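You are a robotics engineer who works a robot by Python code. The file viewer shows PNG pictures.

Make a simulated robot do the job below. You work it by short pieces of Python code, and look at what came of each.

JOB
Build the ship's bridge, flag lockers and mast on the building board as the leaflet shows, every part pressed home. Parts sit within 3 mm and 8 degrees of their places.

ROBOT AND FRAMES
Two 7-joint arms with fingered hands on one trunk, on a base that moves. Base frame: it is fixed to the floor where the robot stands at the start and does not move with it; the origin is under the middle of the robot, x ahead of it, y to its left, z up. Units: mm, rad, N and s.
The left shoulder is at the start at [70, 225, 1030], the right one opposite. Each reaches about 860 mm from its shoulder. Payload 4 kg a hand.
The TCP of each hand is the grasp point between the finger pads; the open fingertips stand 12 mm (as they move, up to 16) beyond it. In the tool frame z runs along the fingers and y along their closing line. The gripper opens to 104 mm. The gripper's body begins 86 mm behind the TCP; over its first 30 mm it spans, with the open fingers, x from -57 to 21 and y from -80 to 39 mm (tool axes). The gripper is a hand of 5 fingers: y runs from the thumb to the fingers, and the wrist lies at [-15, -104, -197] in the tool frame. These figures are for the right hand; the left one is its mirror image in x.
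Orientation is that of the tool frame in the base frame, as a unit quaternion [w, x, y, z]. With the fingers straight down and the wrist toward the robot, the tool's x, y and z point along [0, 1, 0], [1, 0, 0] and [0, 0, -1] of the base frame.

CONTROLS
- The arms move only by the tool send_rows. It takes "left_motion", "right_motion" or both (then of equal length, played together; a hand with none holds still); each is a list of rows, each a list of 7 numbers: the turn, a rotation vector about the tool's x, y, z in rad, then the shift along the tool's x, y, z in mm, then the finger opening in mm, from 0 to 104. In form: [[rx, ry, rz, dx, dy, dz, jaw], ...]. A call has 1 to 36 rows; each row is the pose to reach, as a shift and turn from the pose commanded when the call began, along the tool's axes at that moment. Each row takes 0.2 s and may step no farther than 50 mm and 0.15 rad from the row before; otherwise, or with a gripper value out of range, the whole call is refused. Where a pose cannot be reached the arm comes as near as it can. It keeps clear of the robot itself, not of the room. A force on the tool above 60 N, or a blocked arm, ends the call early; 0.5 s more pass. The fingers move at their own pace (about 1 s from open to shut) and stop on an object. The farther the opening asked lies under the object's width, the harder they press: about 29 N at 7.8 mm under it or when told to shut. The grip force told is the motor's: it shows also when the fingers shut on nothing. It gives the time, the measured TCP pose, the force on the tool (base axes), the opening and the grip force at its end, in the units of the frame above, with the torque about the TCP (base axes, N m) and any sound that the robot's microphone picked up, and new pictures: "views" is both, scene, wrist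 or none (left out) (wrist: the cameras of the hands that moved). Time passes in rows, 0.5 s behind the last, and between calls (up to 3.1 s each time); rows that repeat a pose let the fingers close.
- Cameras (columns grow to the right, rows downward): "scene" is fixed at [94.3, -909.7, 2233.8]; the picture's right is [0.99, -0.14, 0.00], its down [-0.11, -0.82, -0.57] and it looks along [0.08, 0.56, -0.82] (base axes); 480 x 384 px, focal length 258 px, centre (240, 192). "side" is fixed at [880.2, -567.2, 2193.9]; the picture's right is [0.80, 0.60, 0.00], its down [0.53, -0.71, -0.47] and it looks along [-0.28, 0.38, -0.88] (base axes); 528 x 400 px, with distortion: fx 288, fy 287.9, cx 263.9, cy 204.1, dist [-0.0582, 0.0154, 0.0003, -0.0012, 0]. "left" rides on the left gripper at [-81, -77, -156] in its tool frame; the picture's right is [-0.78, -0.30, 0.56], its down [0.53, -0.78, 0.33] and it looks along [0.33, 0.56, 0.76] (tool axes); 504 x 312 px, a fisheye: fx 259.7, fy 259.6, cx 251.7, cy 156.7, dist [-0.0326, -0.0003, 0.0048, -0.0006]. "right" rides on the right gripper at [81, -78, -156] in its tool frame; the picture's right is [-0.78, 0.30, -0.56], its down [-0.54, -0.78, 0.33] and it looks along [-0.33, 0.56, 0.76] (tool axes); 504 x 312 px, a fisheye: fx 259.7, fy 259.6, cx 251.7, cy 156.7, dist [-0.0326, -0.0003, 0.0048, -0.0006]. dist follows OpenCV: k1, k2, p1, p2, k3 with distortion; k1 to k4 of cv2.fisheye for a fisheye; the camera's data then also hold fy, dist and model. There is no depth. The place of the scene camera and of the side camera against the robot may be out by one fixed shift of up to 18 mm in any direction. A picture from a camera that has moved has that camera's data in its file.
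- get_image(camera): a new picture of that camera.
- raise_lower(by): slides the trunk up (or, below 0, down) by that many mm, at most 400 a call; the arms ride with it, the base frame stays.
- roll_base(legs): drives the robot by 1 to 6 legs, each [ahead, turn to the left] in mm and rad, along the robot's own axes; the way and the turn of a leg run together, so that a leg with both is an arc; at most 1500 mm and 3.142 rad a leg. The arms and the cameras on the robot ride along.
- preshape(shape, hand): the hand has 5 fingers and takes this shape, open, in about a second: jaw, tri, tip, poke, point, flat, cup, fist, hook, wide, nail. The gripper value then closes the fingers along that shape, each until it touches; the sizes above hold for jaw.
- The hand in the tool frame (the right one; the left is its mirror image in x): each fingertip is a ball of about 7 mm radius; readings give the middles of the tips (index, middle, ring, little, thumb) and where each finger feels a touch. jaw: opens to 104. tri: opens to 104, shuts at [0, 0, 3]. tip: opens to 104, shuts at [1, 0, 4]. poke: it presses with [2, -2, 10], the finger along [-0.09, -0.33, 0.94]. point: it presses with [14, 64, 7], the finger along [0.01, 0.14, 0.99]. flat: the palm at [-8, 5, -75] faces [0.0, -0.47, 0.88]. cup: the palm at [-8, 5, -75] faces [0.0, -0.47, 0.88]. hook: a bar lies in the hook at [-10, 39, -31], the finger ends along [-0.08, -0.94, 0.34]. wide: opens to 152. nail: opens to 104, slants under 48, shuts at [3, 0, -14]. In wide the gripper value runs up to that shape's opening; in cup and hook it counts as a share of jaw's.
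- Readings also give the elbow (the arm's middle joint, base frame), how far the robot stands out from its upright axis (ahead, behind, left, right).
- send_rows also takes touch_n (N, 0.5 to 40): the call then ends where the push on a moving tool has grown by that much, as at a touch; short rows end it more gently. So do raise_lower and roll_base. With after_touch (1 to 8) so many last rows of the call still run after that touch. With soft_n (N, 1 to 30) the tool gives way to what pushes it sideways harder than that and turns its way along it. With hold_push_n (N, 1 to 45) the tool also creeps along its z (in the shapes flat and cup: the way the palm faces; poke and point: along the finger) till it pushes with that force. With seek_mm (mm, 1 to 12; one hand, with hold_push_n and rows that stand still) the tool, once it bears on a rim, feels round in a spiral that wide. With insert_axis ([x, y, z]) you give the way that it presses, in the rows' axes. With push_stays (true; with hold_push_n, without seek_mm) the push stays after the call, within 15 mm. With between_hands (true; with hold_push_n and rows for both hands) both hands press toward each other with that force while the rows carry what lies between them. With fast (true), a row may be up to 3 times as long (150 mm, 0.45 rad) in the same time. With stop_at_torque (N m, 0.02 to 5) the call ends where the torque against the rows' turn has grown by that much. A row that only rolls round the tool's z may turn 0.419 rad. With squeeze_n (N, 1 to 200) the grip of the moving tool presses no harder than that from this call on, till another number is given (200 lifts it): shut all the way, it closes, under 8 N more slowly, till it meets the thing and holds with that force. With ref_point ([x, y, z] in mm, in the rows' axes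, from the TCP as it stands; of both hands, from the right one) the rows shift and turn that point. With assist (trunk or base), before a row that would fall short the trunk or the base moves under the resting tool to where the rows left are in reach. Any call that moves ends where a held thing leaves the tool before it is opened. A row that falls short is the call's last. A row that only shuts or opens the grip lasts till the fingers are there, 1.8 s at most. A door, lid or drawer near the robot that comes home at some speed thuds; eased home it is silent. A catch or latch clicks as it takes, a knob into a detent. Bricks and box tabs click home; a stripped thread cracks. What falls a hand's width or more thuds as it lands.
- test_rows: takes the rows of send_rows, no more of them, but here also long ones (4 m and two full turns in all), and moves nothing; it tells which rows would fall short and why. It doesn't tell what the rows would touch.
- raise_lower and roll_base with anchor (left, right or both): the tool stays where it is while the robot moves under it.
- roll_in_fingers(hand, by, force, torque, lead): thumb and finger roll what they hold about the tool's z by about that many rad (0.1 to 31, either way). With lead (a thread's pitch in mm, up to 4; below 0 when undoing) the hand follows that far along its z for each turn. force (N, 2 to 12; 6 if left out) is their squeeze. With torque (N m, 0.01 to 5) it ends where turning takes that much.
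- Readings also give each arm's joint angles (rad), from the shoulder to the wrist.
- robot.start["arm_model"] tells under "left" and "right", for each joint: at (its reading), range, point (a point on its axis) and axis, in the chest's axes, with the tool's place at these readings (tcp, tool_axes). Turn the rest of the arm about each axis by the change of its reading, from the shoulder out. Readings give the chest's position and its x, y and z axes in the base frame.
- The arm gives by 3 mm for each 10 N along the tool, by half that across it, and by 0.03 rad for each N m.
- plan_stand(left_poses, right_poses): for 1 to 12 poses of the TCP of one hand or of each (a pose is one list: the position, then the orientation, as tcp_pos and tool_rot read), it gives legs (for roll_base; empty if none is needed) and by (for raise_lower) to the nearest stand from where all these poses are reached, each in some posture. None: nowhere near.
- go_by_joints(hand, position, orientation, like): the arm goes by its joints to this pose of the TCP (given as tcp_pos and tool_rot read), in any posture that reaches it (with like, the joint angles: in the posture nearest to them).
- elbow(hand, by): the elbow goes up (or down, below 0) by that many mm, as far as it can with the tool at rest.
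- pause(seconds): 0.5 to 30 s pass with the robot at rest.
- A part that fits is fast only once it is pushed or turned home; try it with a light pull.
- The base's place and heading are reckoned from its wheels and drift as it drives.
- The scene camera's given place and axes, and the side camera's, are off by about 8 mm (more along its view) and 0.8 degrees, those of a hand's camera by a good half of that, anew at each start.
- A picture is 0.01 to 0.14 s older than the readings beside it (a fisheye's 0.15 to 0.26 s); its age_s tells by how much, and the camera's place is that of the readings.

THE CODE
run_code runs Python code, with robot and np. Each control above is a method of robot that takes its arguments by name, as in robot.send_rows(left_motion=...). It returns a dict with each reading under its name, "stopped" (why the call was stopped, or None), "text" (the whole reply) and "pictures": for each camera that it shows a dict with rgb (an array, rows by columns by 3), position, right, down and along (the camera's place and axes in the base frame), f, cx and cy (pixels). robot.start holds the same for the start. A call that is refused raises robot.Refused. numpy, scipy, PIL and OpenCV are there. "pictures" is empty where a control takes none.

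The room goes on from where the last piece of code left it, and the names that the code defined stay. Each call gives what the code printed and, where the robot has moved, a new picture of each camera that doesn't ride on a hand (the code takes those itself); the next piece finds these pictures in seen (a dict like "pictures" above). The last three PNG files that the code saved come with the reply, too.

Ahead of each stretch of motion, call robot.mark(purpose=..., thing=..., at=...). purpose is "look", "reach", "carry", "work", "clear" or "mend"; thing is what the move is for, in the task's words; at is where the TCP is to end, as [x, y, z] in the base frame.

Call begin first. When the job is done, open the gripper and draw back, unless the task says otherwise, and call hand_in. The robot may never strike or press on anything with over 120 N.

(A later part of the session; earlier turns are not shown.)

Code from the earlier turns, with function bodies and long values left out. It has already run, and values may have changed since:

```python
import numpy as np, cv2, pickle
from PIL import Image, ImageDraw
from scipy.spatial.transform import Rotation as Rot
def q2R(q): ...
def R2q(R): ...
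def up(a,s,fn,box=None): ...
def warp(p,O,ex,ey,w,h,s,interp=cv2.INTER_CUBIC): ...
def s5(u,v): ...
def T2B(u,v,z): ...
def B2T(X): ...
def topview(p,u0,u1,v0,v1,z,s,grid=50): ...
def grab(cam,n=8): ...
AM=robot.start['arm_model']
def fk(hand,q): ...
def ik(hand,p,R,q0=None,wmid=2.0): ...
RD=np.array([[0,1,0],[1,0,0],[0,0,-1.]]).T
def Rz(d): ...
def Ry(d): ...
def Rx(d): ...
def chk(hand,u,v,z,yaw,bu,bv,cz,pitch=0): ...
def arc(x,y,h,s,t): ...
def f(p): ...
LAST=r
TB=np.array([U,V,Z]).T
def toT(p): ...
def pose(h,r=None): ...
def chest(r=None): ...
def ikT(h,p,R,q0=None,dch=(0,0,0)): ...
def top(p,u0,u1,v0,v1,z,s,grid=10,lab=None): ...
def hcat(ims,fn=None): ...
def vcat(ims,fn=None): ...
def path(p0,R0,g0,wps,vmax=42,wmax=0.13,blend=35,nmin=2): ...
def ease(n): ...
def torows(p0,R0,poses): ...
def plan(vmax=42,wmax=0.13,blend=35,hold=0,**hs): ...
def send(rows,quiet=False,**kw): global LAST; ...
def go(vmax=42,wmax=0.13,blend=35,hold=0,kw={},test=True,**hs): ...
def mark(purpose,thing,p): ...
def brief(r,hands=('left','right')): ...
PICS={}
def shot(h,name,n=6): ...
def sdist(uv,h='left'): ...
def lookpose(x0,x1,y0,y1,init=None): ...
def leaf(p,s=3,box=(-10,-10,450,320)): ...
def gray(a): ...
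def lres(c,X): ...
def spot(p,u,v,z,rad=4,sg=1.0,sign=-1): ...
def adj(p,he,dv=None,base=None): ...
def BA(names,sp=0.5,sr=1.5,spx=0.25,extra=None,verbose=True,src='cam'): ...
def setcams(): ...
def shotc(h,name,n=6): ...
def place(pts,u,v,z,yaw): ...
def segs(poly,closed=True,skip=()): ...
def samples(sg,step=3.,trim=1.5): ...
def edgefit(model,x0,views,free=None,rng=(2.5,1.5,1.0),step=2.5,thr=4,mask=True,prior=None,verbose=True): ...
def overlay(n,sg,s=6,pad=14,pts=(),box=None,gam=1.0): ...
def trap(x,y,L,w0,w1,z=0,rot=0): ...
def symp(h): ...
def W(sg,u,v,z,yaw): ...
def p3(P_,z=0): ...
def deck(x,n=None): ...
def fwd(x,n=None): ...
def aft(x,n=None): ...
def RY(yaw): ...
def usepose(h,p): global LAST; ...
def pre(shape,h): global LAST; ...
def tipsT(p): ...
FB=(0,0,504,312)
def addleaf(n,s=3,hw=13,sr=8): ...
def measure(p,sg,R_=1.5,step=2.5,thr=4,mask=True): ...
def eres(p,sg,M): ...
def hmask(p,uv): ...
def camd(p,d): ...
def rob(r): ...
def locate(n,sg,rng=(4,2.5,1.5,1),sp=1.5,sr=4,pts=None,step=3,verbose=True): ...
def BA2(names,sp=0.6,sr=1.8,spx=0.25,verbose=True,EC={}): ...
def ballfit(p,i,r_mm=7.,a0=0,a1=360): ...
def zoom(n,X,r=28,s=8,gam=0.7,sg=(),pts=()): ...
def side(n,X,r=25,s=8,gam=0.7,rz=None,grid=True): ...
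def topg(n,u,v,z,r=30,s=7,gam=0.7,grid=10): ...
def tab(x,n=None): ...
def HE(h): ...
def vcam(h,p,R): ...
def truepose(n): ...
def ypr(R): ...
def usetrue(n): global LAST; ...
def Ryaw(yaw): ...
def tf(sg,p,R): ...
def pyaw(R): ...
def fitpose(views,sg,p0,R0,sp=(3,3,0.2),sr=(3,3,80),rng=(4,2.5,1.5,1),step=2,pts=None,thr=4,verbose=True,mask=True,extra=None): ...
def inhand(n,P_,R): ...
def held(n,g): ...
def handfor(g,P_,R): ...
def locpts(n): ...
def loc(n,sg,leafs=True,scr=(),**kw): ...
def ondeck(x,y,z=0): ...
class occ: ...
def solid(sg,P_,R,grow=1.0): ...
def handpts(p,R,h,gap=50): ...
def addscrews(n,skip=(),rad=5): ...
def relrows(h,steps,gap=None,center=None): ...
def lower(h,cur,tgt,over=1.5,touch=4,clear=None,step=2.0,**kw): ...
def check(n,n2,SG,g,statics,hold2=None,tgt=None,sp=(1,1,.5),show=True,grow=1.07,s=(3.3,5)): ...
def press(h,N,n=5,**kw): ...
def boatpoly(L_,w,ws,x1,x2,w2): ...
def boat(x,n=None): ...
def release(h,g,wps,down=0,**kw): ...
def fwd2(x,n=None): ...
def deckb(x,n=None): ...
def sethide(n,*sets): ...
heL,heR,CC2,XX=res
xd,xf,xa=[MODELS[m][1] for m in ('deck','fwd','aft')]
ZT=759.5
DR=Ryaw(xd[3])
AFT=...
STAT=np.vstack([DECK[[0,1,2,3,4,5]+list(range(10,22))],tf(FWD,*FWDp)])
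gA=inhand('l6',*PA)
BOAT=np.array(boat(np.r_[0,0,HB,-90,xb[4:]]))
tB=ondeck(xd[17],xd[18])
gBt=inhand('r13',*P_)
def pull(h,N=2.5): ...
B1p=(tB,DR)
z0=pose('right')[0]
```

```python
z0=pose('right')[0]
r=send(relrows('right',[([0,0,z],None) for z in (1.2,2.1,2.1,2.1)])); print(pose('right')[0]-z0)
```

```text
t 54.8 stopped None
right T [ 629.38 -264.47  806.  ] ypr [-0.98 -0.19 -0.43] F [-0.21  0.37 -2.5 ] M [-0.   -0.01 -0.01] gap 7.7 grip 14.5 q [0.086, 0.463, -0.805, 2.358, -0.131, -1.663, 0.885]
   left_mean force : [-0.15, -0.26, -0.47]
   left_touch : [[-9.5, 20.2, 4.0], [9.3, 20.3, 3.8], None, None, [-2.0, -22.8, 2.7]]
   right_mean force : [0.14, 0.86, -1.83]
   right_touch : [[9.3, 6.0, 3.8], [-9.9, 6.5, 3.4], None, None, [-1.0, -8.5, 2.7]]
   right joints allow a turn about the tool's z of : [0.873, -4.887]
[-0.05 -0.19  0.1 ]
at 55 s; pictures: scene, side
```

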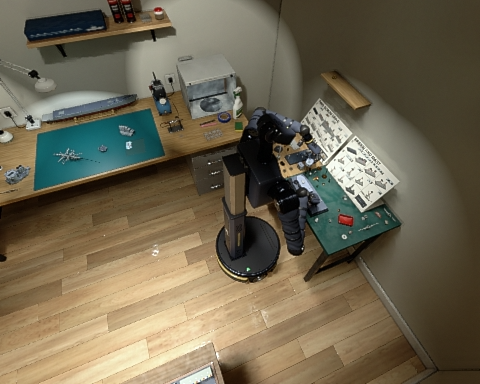

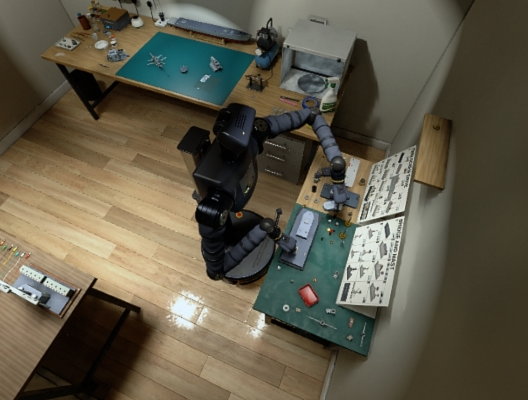

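```python
c,C=chest(); print(c)
def best(h,p,R,dch,seeds=None):
    out=[]
    for q0 in (seeds or [LAST[h+'_joint angles'],[1,.4,-.8,1,1,-1,-.5],[1.3,.5,-1.7,1.9,.6,-1.5,1.7],[1,.6,-1,1.3,1.8,-1,-2.5]]):
        q,e,er,el=ikT(h,p,R,q0,dch); rg=np.array(AM[h]['range']); m=np.minimum(q-rg[:,0],rg[:,1]-q).min()
        out.append((e+300*er-m,q,e,er,el,round(m,2)))
    return min(out,key=lambda t:t[0])[1:]
for dch in [(0,0,-100),(70,0,-80),(70,0,0)]:
    print('---',dch)
    for nm,h,p,yaw in [('boat2','right',(1023,-487,772),0),('boat2 place','right',(721,-262,806),179),('lockB','right',(1033,-551,772),30),('lockB','right',(1033,-551,772),-60),('yard','right',(1090,-522,775),0),('yard','right',(1090,-522,775),90),('lock place','right',(690,-158,830),90),('dir place','right',(677,-55,830),0),('aft','left',(674,-262,810),0),('funnel','left',(674,-246,850),0),('bridge','left',(677,-98,840),0),('bridge pick','left',(715,405,785),0)]:
        print(nm,yaw,*best(h,np.array(p,float),RY(yaw),dch))
```

```text
[ 264.32 -155.34 1180.6 ]
--- (0, 0, -100)
boat2 0 [ 1.21  0.52 -1.07  0.76  1.01 -0.91  0.2 ] 0.0 0.0 [ 609.71 -532.08  984.73] 0.72
boat2 place 179 [ 1.53  0.39 -1.74  1.39  2.11 -1.73 -2.14] 0.0 0.0 [ 642.49 -492.49 1063.47] 0.28
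lockB 30 [ 1.37  0.4  -1.25  0.13  1.86 -0.97 -1.02] 20.2 0.045 [ 636.33 -496.23 1023.79] 0.09
lockB -60 [ 1.38  0.19 -1.34  0.13  0.75 -1.08  1.18] 7.3 0.016 [ 654.07 -426.41 1023.08] 0.1
yard 0 [ 1.38  0.28 -1.28  0.13  1.45 -0.73 -0.23] 29.4 0.057 [ 648.71 -456.04 1024.28] 0.09
yard 90 [ 1.4   0.34 -1.03  0.13  1.69 -1.36 -1.88] 114.8 0.28 [ 644.03 -479.58 1035.49] 0.09
lock place 90 [ 1.21  0.59 -1.31  1.94  1.5  -1.11 -0.32] 0.0 0.0 [ 598.42 -551.16  984.59] 0.57
dir place 0 [ 1.68 -0.03 -1.82  1.93  0.99 -1.56  2.03] 0.0 0.0 [ 659.76 -355.61 1112.64] 0.37
aft 0 [ 1.61 -0.03 -1.84  1.92  0.93 -1.58  2.04] 0.0 0.0 [ 665.46   36.74 1089.57] 0.37
funnel 0 [ 1.77  0.01 -1.83  1.99  1.06 -1.53  2.06] 0.0 0.0 [ 660.8    50.26 1142.37] 0.41
bridge 0 [ 1.68  0.52 -1.85  2.35  0.86 -1.55  1.92] 0.0 0.0 [ 632.6   213.49 1107.7 ] 0.16
bridge pick 0 [-0.27  1.03  0.52  1.68  1.16 -1.16 -0.16] 0.0 0.0 [312.68 357.05 920.47] 0.83
--- (70, 0, -80)
boat2 0 [ 1.11  0.77 -1.19  1.22  0.96 -0.92  0.49] 0.0 0.0 [ 625.26 -600.9   995.77] 1.09
boat2 place 179 [ 1.47  0.5  -1.73  1.69  2.05 -1.62 -1.97] 0.0 0.0 [ 697.44 -524.78 1066.21] 0.39
lockB 30 [ 1.13  0.7  -0.99  0.74  1.54 -0.98 -0.71] 0.0 0.0 [ 642.36 -582.73  997.14] 0.71
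lockB -60 [ 1.24  0.59 -1.33  0.95  0.66 -1.36  1.49] 0.0 0.0 [ 671.2  -550.28 1011.01] 0.65
yard 0 [ 1.18  0.53 -1.01  0.67  1.05 -0.87  0.07] 0.0 0.0 [ 675.98 -534.88  998.63] 0.63
yard 90 [ 1.37  0.38 -1.19  0.13  1.85 -1.43 -1.91] 73.8 0.182 [ 709.25 -488.27 1043.95] 0.09
lock place 90 [ 1.13  0.64 -1.35  2.17  1.33 -1.08 -0.13] 0.0 0.0 [ 651.09 -565.69  986.54] 0.34
dir place 0 [ 1.67 -0.13 -1.87  2.07  0.99 -1.65  2.25] 0.0 0.0 [ 725.97 -321.63 1125.37] 0.27
aft 0 [ 1.58 -0.13 -1.89  2.05  0.92 -1.69  2.25] 0.0 0.0 [ 730.47    2.84 1097.64] 0.27
funnel 0 [ 1.77 -0.1  -1.87  2.13  1.07 -1.62  2.3 ] 0.0 0.0 [ 726.83   12.09 1159.71] 0.3
bridge 0 [ 1.69  0.39 -1.97  2.51  0.83 -1.65  2.2 ] 2.2 0.004 [ 718.71  173.29 1131.46] 0.0
bridge pick 0 [-0.41  0.79  0.78  1.83  1.1  -1.3  -0.31] 0.0 0.0 [333.87 313.03 889.99] 0.69
--- (70, 0, 0)
boat2 0 [ 0.95  0.67 -1.09  1.07  0.87 -0.79  0.43] 0.0 0.0 [ 623.19 -575.75 1031.19] 1.03
boat2 place 179 [ 1.29  0.46 -1.73  1.58  1.9  -1.57 -2.04] 0.0 0.0 [ 691.4  -514.22 1093.24] 0.44
lockB 30 [ 1.03  0.52 -0.7   0.45  1.39 -0.94 -0.96] 0.0 0.0 [ 658.72 -535.75 1041.7 ] 0.41
lockB -60 [ 1.05  0.46 -1.1   0.75  0.44 -1.23  1.44] 0.0 0.0 [ 668.38 -514.32 1037.75] 0.71
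yard 0 [ 1.13  0.34 -0.78  0.29  0.99 -0.7  -0.21] 0.1 0.0 [ 692.07 -479.97 1057.38] 0.26
yard 90 [ 1.25  0.36 -1.08  0.13  1.77 -1.32 -1.97] 86.1 0.208 [ 701.98 -484.68 1089.06] 0.09
lock place 90 [ 0.87  0.62 -1.31  2.08  1.16 -1.05 -0.27] 0.0 0.0 [ 617.1  -559.58 1004.48] 0.44
dir place 0 [ 1.27 -0.07 -1.89  1.97  0.62 -1.77  2.09] 0.0 0.0 [ 713.49 -342.11 1077.9 ] 0.24
aft 0 [ 0.07 -0.18 -1.06  1.94 -0.6  -1.75  0.85] 0.0 0.0 [437.15  -7.36 860.44] 0.22
funnel 0 [ 1.4  -0.06 -1.92  2.05  0.74 -1.74  2.2 ] 0.0 0.0 [ 728.49   26.09 1118.83] 0.26
bridge 0 [ 1.15  0.51 -1.83  2.41  0.38 -1.79  1.91] 0.0 0.0 [ 677.91  208.73 1053.77] 0.1
bridge pick 0 [ 0.45  1.72 -1.28  1.7   1.69 -0.09 -0.07] 0.0 0.0 [ 401.87  397.99 1211.31] 0.81
at 55 s; pictures: none, as the robot has not moved
```

```python
lib8 = r'''
TOFF=np.zeros(3)
def toT(p):
    p=dict(p)
    for k in ['position','right','down','along']: p[k]=TB.T@np.asarray(p[k],float)
    p['position']=p['position']+TOFF
    return p
def pose(h,r=None):
    r=r or LAST
    return TB.T@np.array(r[h+'_tcp_pos'])+TOFF, TB.T@q2R(r[h+'_tool_rot'])
def chest(r=None):
    r=r or LAST
    return TB.T@np.array(r['chest position'])+TOFF, TB.T@np.array(r['chest axes']).T
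def mark(purpose,thing,p): robot.mark(purpose=purpose,thing=thing,at=[round(float(x),1) for x in TB@(np.asarray(p,float)-TOFF)])
def force(h):
    return TB.T@np.array(LAST.get(h+'_mean force',LAST[h+'_contact_force']))
def usetrue(n,comp=False):
    global LAST
    h=PICS[n]['hand']; P_,R=truepose(n); Q=P_-([0,0,0.5*force(h)[2]] if comp else 0*P_)
    LAST=dict(LAST); LAST[h+'_tcp_pos']=list(TB@(Q-TOFF)); LAST[h+'_tool_rot']=R2q(TB@R); print('true',n,P_,ypr(R)); return P_,R
def brief(r,hands=('left','right')):
    print('t',r['time'],'stopped',(r['stopped'] or '')[:90],'HEARD '+str(r['heard']) if 'heard' in r else '')
    for h in hands:
        p,R=pose(h,r)
        print(' ',h,'T',p,'ypr',ypr(R),'F',TB.T@np.array(r[h+'_contact_force']),'Fm',TB.T@np.array(r[h+'_mean force']) if h+'_mean force' in r else '','gap',r[h+'_finger_gap'],'grip',r[h+'_grip_force'],'q',r[h+'_joint angles'],'\n   touch',r.get(h+'_touch'))
    for k in r:
        if k not in robot.start and k!='pictures' and not k.endswith(('touch','mean force',"tool's z of")) and k!='heard' and not k.startswith('stopped in'): print('  ',k,':',r[k])
def pull(h,N=1.5):
    z0=pose(h)[0]; F=(TB.T@np.array(LAST[h+'_contact_force']))[2]; d=max(F+N,0)*0.52
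    r=send(relrows(h,[([0,0,z],None) for z in (d*.55,d*.9,d,d)])); print('asked up',round(d,1),'rose',pose(h)[0]-z0); return r
def tr(rows):
    t=robot.test_rows(**rows)['text']; print(len(list(rows.values())[0]),'rows;',' | '.join(l for l in t.split('\n') if 'fingertips' not in l)); return 'every row is in reach' in t
'''
open('lib8.py','w').write(lib8); exec(lib8)
p0,R0=pose('right')
hv=np.array([1023-70,-484,850.])
rows=release('right',24,[(p0+[0,0,75],R0,30),(hv+[-40,0,30],RY(2),36),(hv,RY(2),36)])
mark('reach','far boat',hv+[70,0,0])
if tr(rows):
    r=send(rows)
    LAST=robot.roll_base(legs=[[70,0]]); brief(LAST); print(LAST['robot x, y, heading'])
    shotc('right','r16'); shotc('left','l14')
    STAT=np.vstack([STAT,tf(BOAT,*B1p)])
    overlay('r16',list(STAT),3,box=FB,gam=.7).save('r.png'); overlay('l14',list(STAT),3,box=FB,gam=.7).save('l.png')
```

```text
14 rows; every row is in reach
t 58.9 stopped  
  right T [ 952.39 -481.45  849.1 ] ypr [ 1.63  0.18 -0.14] F [-0.14 -0.89  0.  ] Fm  gap 33.4 grip 0.0 q [0.756, 0.482, -0.368, 1.225, 0.552, -1.206, 0.113] 
   touch None
t 60.5 stopped  
  left T [841.87  -6.04 906.3 ] ypr [-54.38  -0.01  -0.26] F [-0.1   0.03 -0.9 ] Fm  gap 35.4 grip 20.5 q [1.211, 0.97, -1.367, 1.923, 1.361, -0.908, -0.01] 
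   touch [[-8.2, 20.1, 4.7], [8.7, 21.1, 4.0], None, None, [-1.4, -23.0, 3.1]]
  right T [1020.71 -480.94  849.2 ] ypr [2.21 0.   0.  ] F [-1.33  0.05 -0.7 ] Fm  gap 33.4 grip 0.0 q [0.757, 0.483, -0.368, 1.222, 0.559, -1.201, 0.103] 
   touch None
[362.7, -62.6, 0.262]
at 61 s; pictures: scene, side, r.png, l.png
```

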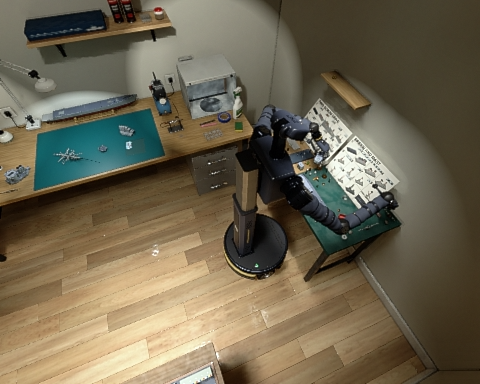

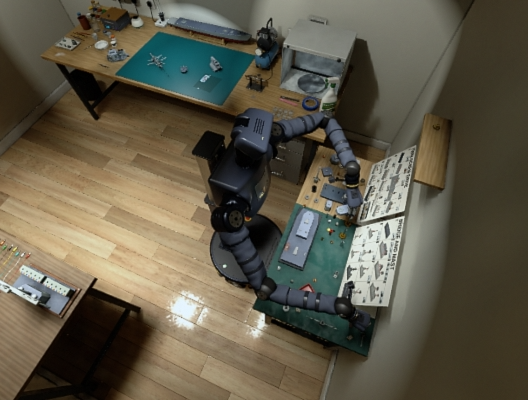

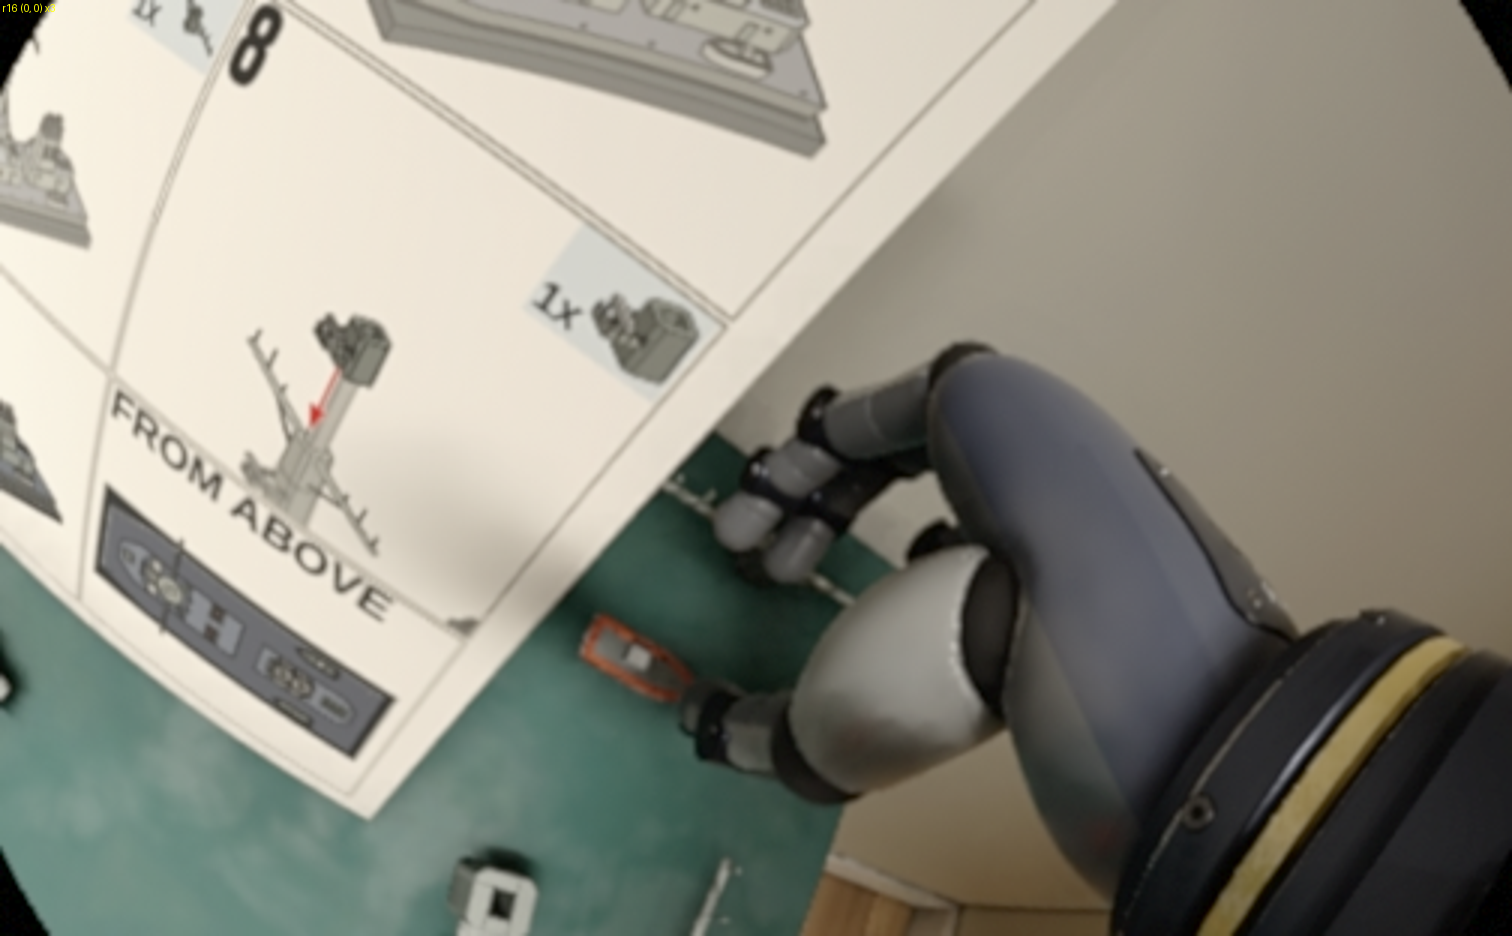

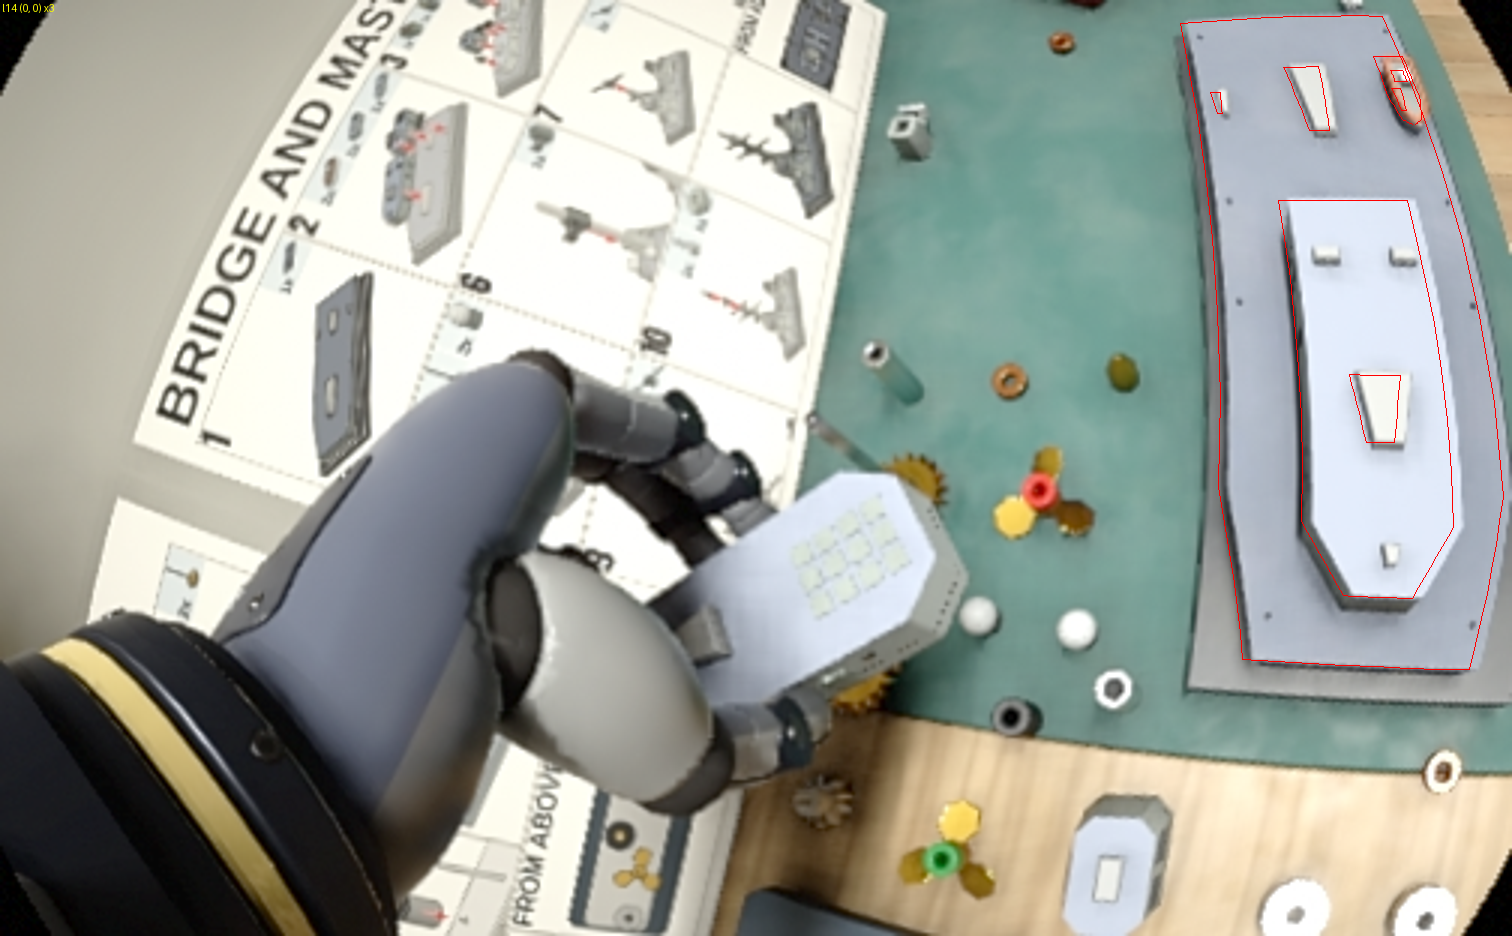

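```python
with occ('l14',solid(AFT,*held('l14',gA),1.1)): loc('l14',STAT,sp=4,sr=6,rng=(5,3,2,1))
loc('r16',STAT,sp=4,sr=6)
Pb=fitpose(['r16'],BOAT,np.array([1023,-487.5,ZT]),Ryaw(182),sp=(4,4,.2),sr=(3,3,80),rng=(5,3,2,1.5,1),step=1.2)
hcat([zoom('r16',Pb[0],35,9,sg=tf(BOAT,*Pb)),Image.fromarray(leaf(PICS['r16'],8,(335,120,80,100)))],'a.png')
```

```text
loc l14 leaf 20 screws 8 edges 354 0.16 shift [ 3.44  0.03 -1.71] [-0.61  1.16  0.53] tcp true [846.93  -5.11 902.82] read [841.87  -6.04 906.3 ] [843.67  -5.12 904.65]
loc r16 leaf 8 screws 0 edges 0 None shift [ 3.9   0.24 -4.08] [ 1.34  2.06 -0.19] tcp true [1023.69 -481.03  845.22] read [1020.71 -480.94  849.2 ] [1020.14 -481.47  849.57]
pose [1023.28 -488.38  759.56] ypr [-179.23    0.02    0.01] d [  0.28  -0.88   0.06  -0.11  -0.43 -21.47] sd [ 0.16  0.16  0.2   3.    2.98 11.86] [(76, 0.25)]
at 61 s; pictures: a.png
```

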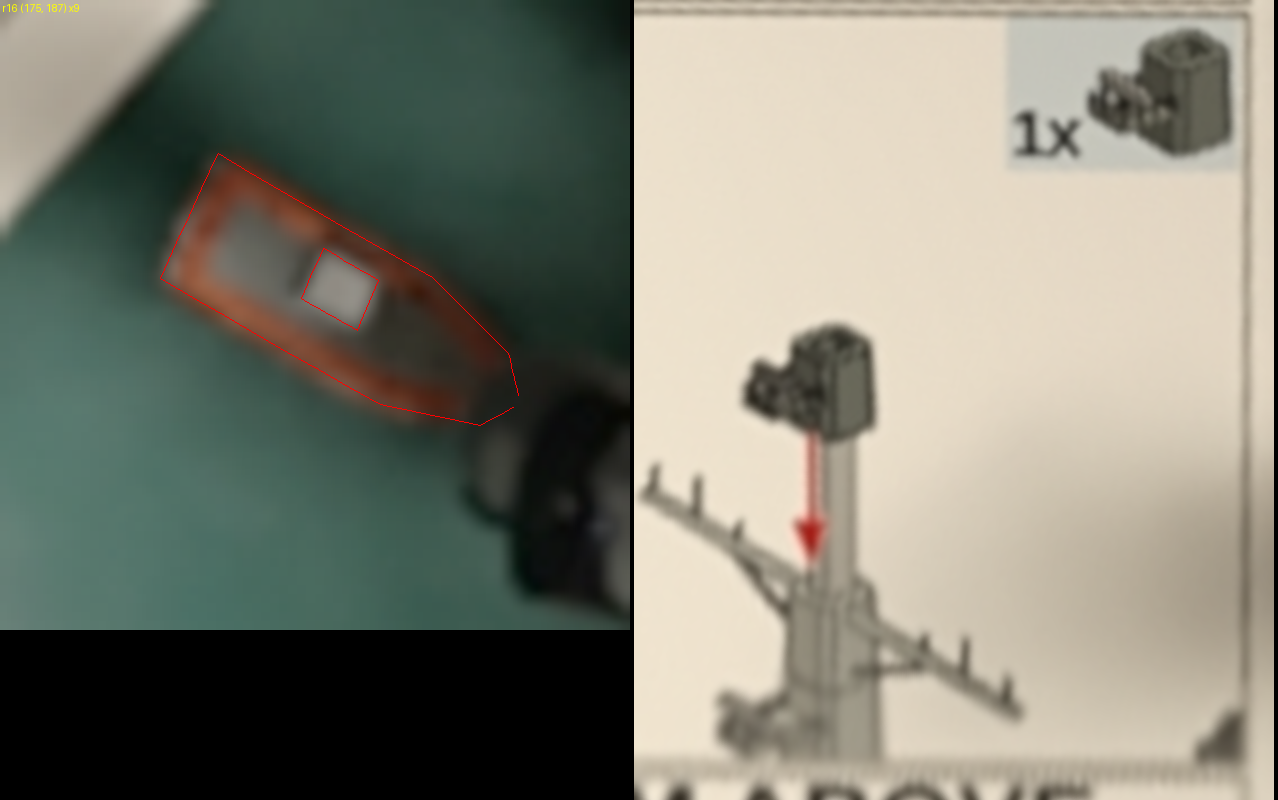

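```python
TOFF=np.array([3.7,0.1,0])
usetrue('r16')
def down_to(h,g,Rg,gap,touch=True,extra=4,gap0=None):
    p0,R0=pose(h); H=p0[2]-g[2]
    zs=[H-min(15,H/3)]
    while zs[-1]>50: zs.append(zs[-1]-30)
    zs+=[z for z in (20,10,5) if z<zs[-1]-3]
    ps=[(g+[0,0,z],Rg,gap) for z in zs]
    if not touch: ps+=[(g,Rg,gap)]*2; return send({h+'_motion':torows(p0,R0,ps)})
    r=send({h+'_motion':torows(p0,R0,ps)},quiet=True)
    return send(relrows(h,[([0,0,-z],None) for z in np.arange(1.5,5+extra,1.5)]),touch_n=1.5)
gB=Pb[0]+Pb[1]@[-3,0,0]; gB[2]=ZT+12.3
mark('reach','far boat',gB)
r=down_to('right',gB,RY(0.8),28)
shotc('right','r17'); loc('r17',STAT,sp=2,sr=4)
Pb=fitpose(['r17'],BOAT,*Pb,sp=(3,3,.2),sr=(3,3,80),rng=(3,2,1.5,1),step=1.2); print(inhand('r17',*Pb)[0])
overlay('r17',list(tf(BOAT,*Pb)),3,box=FB,gam=.6).save('r.png')
```

```text
true r16 [1023.69 -481.03  845.22] [2.05 0.05 0.1 ]
t 63.4 stopped  
  right T [1023.59 -485.39  772.8 ] ypr [0.81 0.   0.  ] F [ 0.45  0.5  -0.1 ] Fm  gap 28.0 grip 0.1 q [0.689, 0.44, -0.377, 1.082, 0.524, -1.016, 0.082] 
   touch None
loc r17 leaf 4 screws 0 edges 0 None shift [-4.14 -0.74 -0.6 ] [-0.2   1.58  0.77] tcp true [1020.17 -484.38  772.01] read [1023.59 -485.39  772.8 ] [1024.49 -483.65  772.72]
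pose [1023.4  -488.17  759.61] ypr [-178.85    0.04    0.02] d [ 0.12  0.21  0.05 -0.27 -0.24  6.63] sd [0.12 0.14 0.2  2.96 2.97 5.87] [(87, 0.11)]
[-3.84  3.19 12.4 ]
at 63 s; pictures: scene, side, r.png
```

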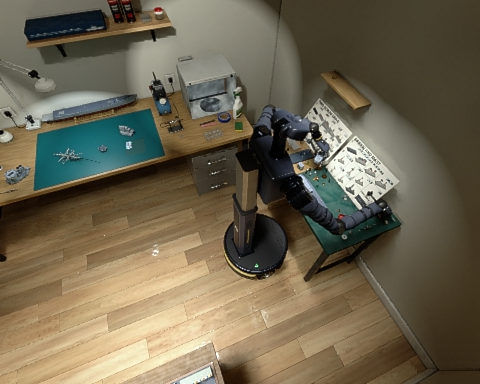

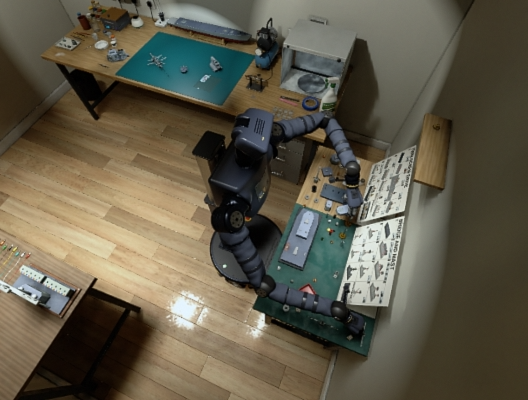

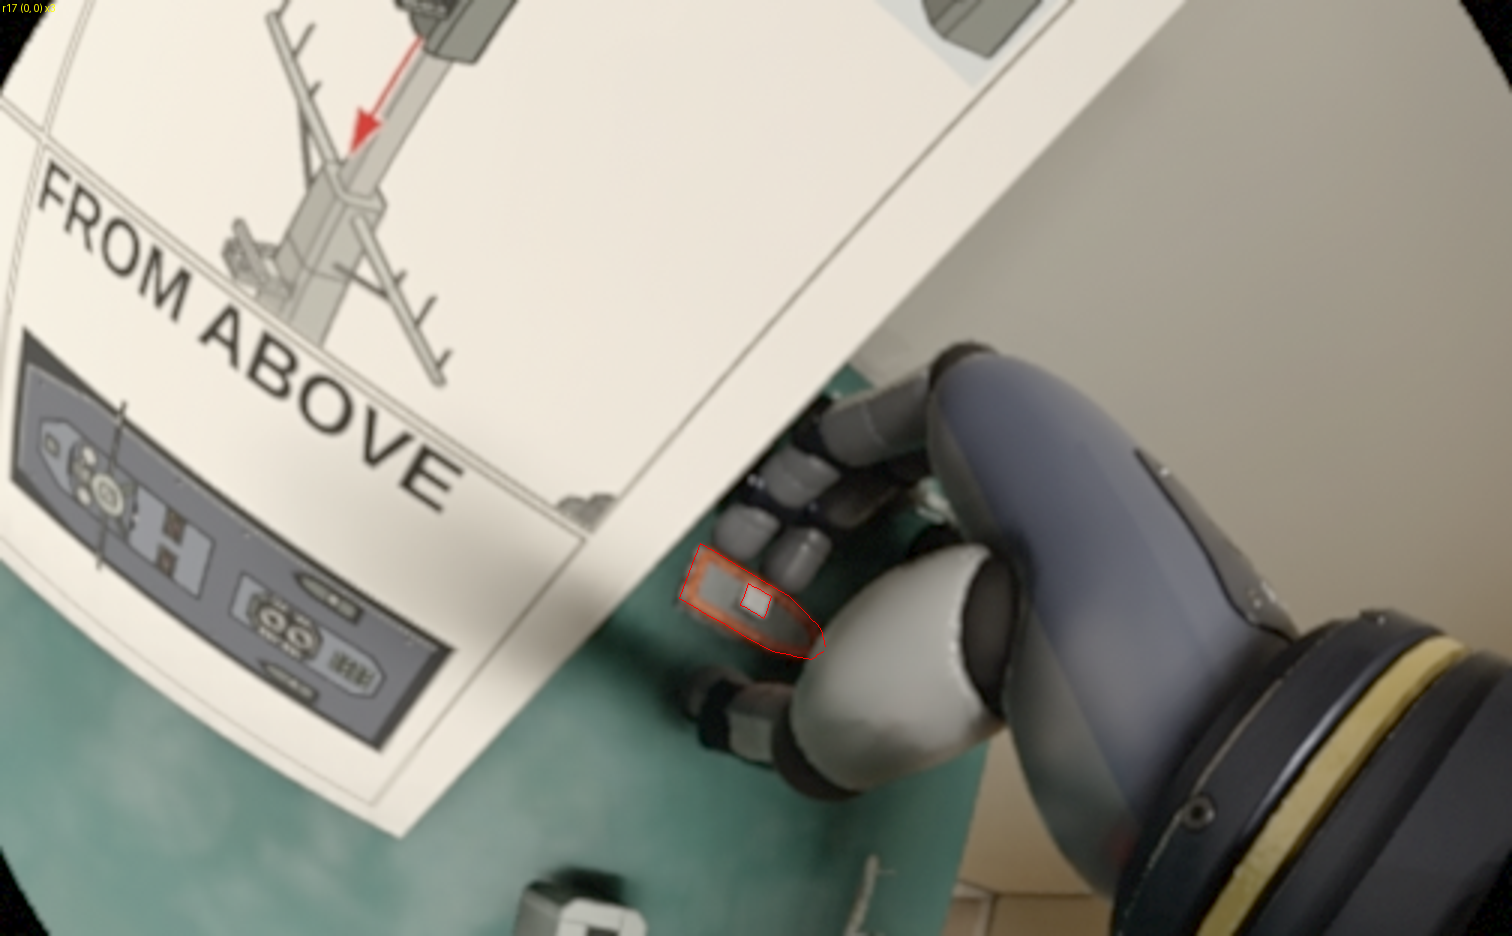

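```python
r=send({'right_motion':[[0,2,0,0,0,0,24]*1 if False else [0,0,0,0,2,0,24],[0,0,0,0,2,0,24],[0,0,0,0,2,0,0],[0,0,0,0,2,0,0]]},squeeze_n=15,hold_push_n=2)
print(r['right_fingertips'])
shotc('right','r18'); loc('r18',STAT,sp=2,sr=4)
Pb=fitpose(['r18'],BOAT,*Pb,sp=(3,3,.2),sr=(10,10,80),rng=(4,3,2,1.5,1),step=1.2); gB2=inhand('r18',*Pb); print(gB2[0])
hcat([zoom('r18',Pb[0],40,9,sg=tf(BOAT,*Pb),gam=.55),zoom('r18',Pb[0],40,9,gam=.55)],'a.png')
```

```text
t 65.5 stopped  
  right T [1026.11 -484.52  771.4 ] ypr [ 0.81  0.09 -0.07] F [-0.01 -0.41  2.1 ] Fm [ 0.07 -0.09  1.76] gap 10.9 grip 15.0 q [0.698, 0.435, -0.377, 1.063, 0.524, -1.009, 0.075] 
   touch [[7.7, 7.0, 2.6], [-8.1, 6.5, 3.7], None, None, [0.1, -8.8, 3.9]]
[[8.4, 11.0, 2.7], [-9.3, 11.1, 3.4], [-25.8, -6.9, -61.9], [-36.2, -6.4, -67.9], [0.4, -13.3, 3.0]]
loc r18 leaf 3 screws 0 edges 0 None shift [-4.64 -1.1  -0.5 ] [ 2.94  0.1  -0.24] tcp true [1022.79 -484.29  770.14] read [1026.11 -484.52  771.4 ] [1027.47 -483.65  770.89]
pose [1023.94 -486.93  759.61] ypr [-173.43    0.1     0.09] d [ 0.54  1.24  0.   -1.18 -1.17 94.61] sd [0.24 0.27 0.2  9.96 9.97 9.77] [(20, 0.21)]
[-2.71  1.11 10.52]
at 66 s; pictures: scene, side, a.png
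```

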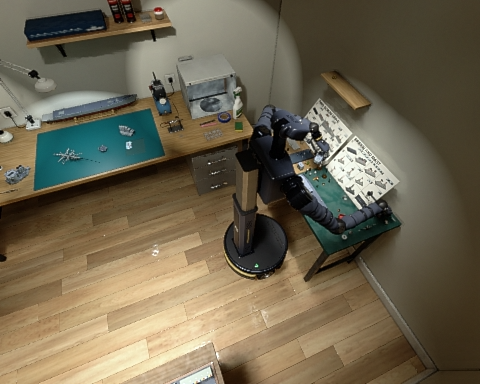

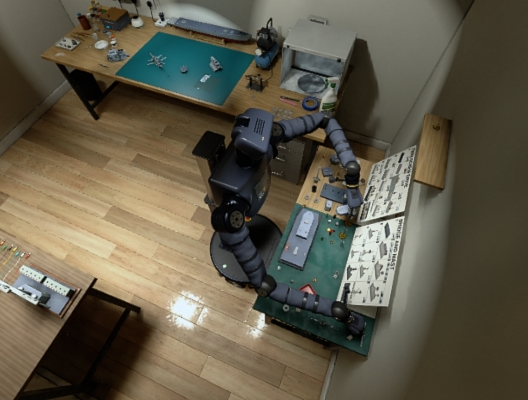

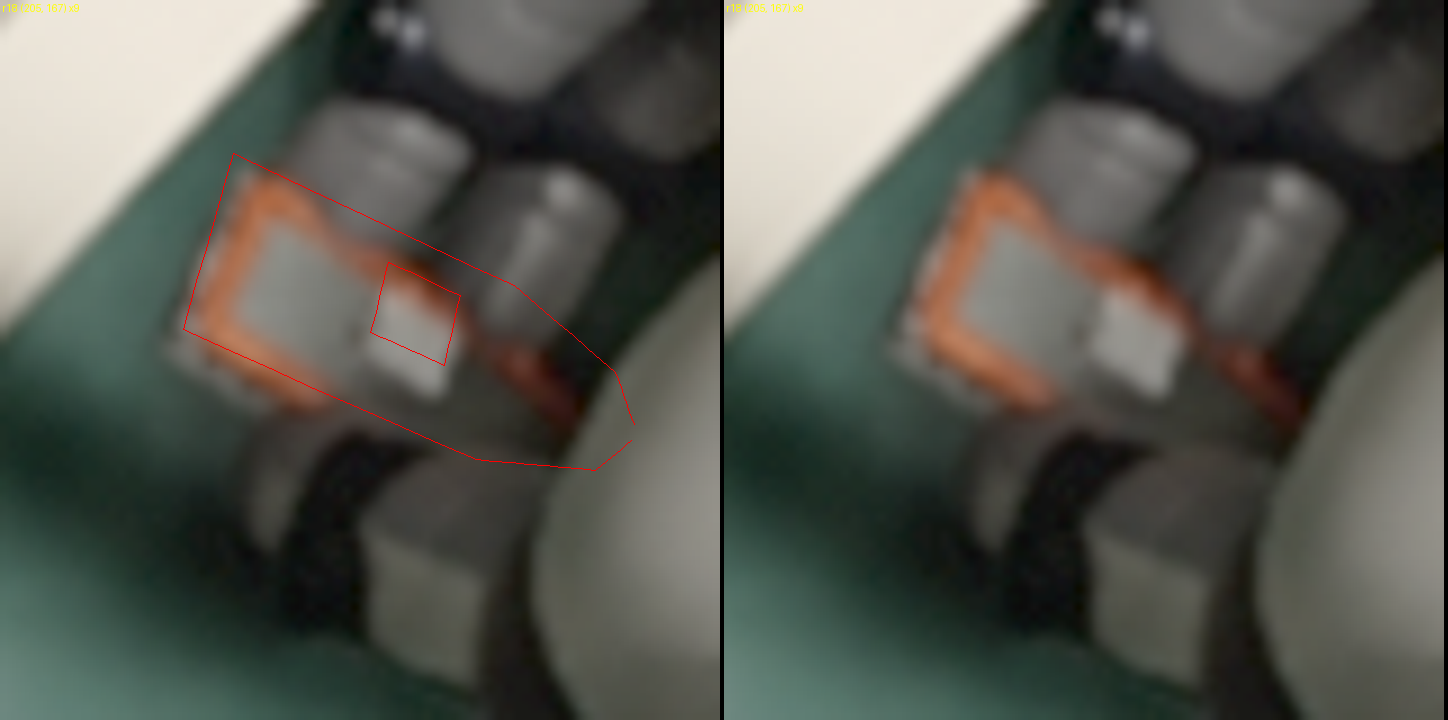

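```python
def gtool(x,y,z,rel): return (np.array([x,y,z],float), RD.T@Rz(90+rel))
def setraw(n):
    p=PICS[n]; c=adj(p,heL if p['hand']=='left' else heR)
    for k in ['position','right','down','along']: p[k]=c[k]
setraw('r18')
Pb=fitpose(['r18'],BOAT,*held('r18',gtool(-3.3,-1.1,11.8,180)),sp=(1,1.5,.3),sr=(10,10,25),rng=(2,1.5,1),step=1.2,mask=False); gB2=inhand('r18',*Pb); print(gB2[0])
hcat([zoom('r18',Pb[0],40,9,sg=tf(BOAT,*Pb),gam=.55)],'a.png')
usetrue('r18',True)
tB2=ondeck(xd[17],-xd[18]); hp,hR=handfor(gB2,tB2+[0,0,12],DR); print(hp,ypr(hR))
pr,Rr_=pose('right')
rows=plan(vmax=36,right=[(pr+[0,0,18],Rr_,0),(pr+[-8,0,70],RY(6),0),([860,-450,865],RY(75),0),(hp+[0,0,35],RY(170),0),(hp,hR,0)],hold=1,blend=25)
tr(rows)
```

```text
pose [1026.14 -487.4   759.07] ypr [178.64  -0.41  -0.1 ] d [ -0.28  -0.46  -0.01  -0.28   7.85 -37.58] sd [0.2  0.23 0.29 9.03 8.57 8.27] [(85, 0.25)]
[-3.75 -1.38 11.81]
true r18 [1027.46 -483.65  770.89] [ 0.8  -0.04  0.12]
[ 720.06 -266.52  817.22] [-178.62   -0.45    0.  ]
28 rows; right hand would fall short: row 27, 28 (row 27: joint 6, 7 at its end (1 is at the shoulder); short by 3.0 mm and 1.833 rad; another posture of the arm reaches the last pose; with assist the robot looks for a place from which the rows are in reach)
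at 66 s; pictures: scene, side, a.png
```

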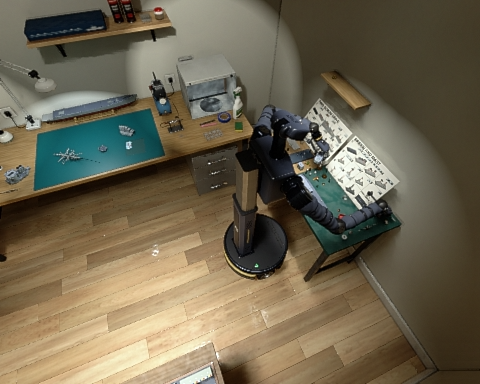

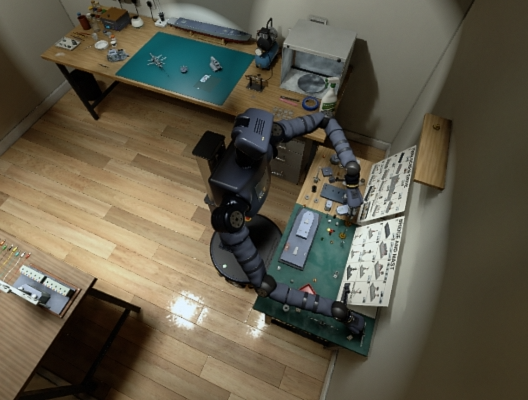

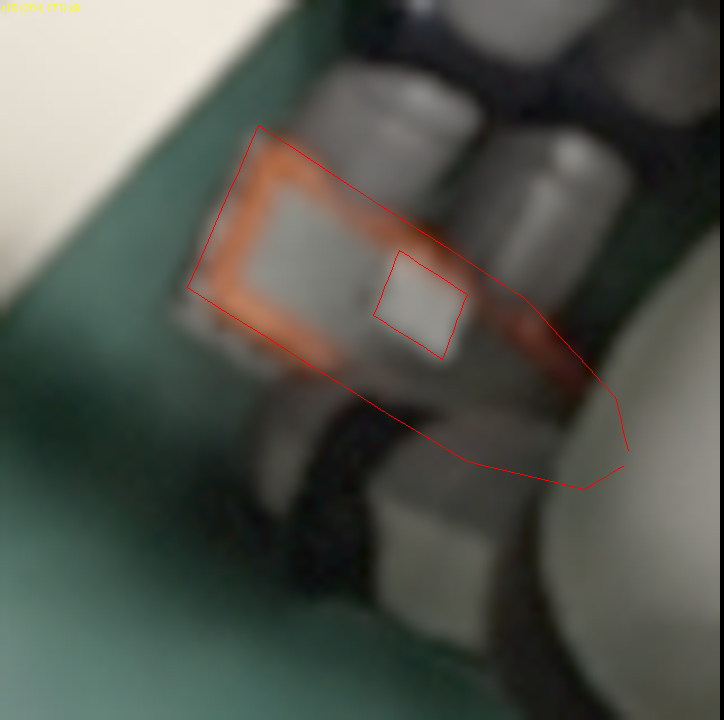

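```python
def torows(p0,R0,poses):
    out=[]; prev=np.zeros(3)
    for p,R,g in poses:
        v=Rot.from_matrix(R0.T@R).as_rotvec(); a=np.linalg.norm(v)
        if a>1e-6:
            w=v*(1-2*np.pi/a)
            if np.linalg.norm(w-prev)<np.linalg.norm(v-prev): v=w
        prev=v; out.append([float(x) for x in np.r_[v,R0.T@(np.asarray(p)-p0),g]])
    return out
rows=plan(vmax=36,wmax=0.14,right=[(pr+[0,0,18],Rr_,0),(pr+[-8,0,70],RY(6),0),([860,-450,865],RY(75),0),(hp+[0,0,35],RY(170),0),(hp,hR,0)],hold=1,blend=25)
if tr(rows):
    mark('carry','far boat',hp)
    r=send(rows)
    shotc('right','r19'); shotc('left','l15')
    overlay('r19',list(STAT)+list(tf(BOAT,*held('r19',gB2))),3,box=FB,gam=.7).save('r.png'); overlay('l15',list(STAT)+list(tf(BOAT,*held('r19',gB2))),3,box=FB,gam=.7).save('l.png')
```

```text
26 rows; every row is in reach
t 71.0 stopped  
  right T [ 717.01 -267.8   816.6 ] ypr [-178.37   -0.55    0.41] F [ 0.2  -0.78 -1.4 ] Fm  gap 10.0 grip 15.6 q [1.112, 0.485, -1.461, 1.627, 1.745, -1.784, -1.998] 
   touch [[8.8, 7.5, 3.3], [-8.7, 6.8, 3.0], None, None, [1.4, -7.3, 1.2]]
at 71 s; pictures: scene, side, r.png, l.png
```

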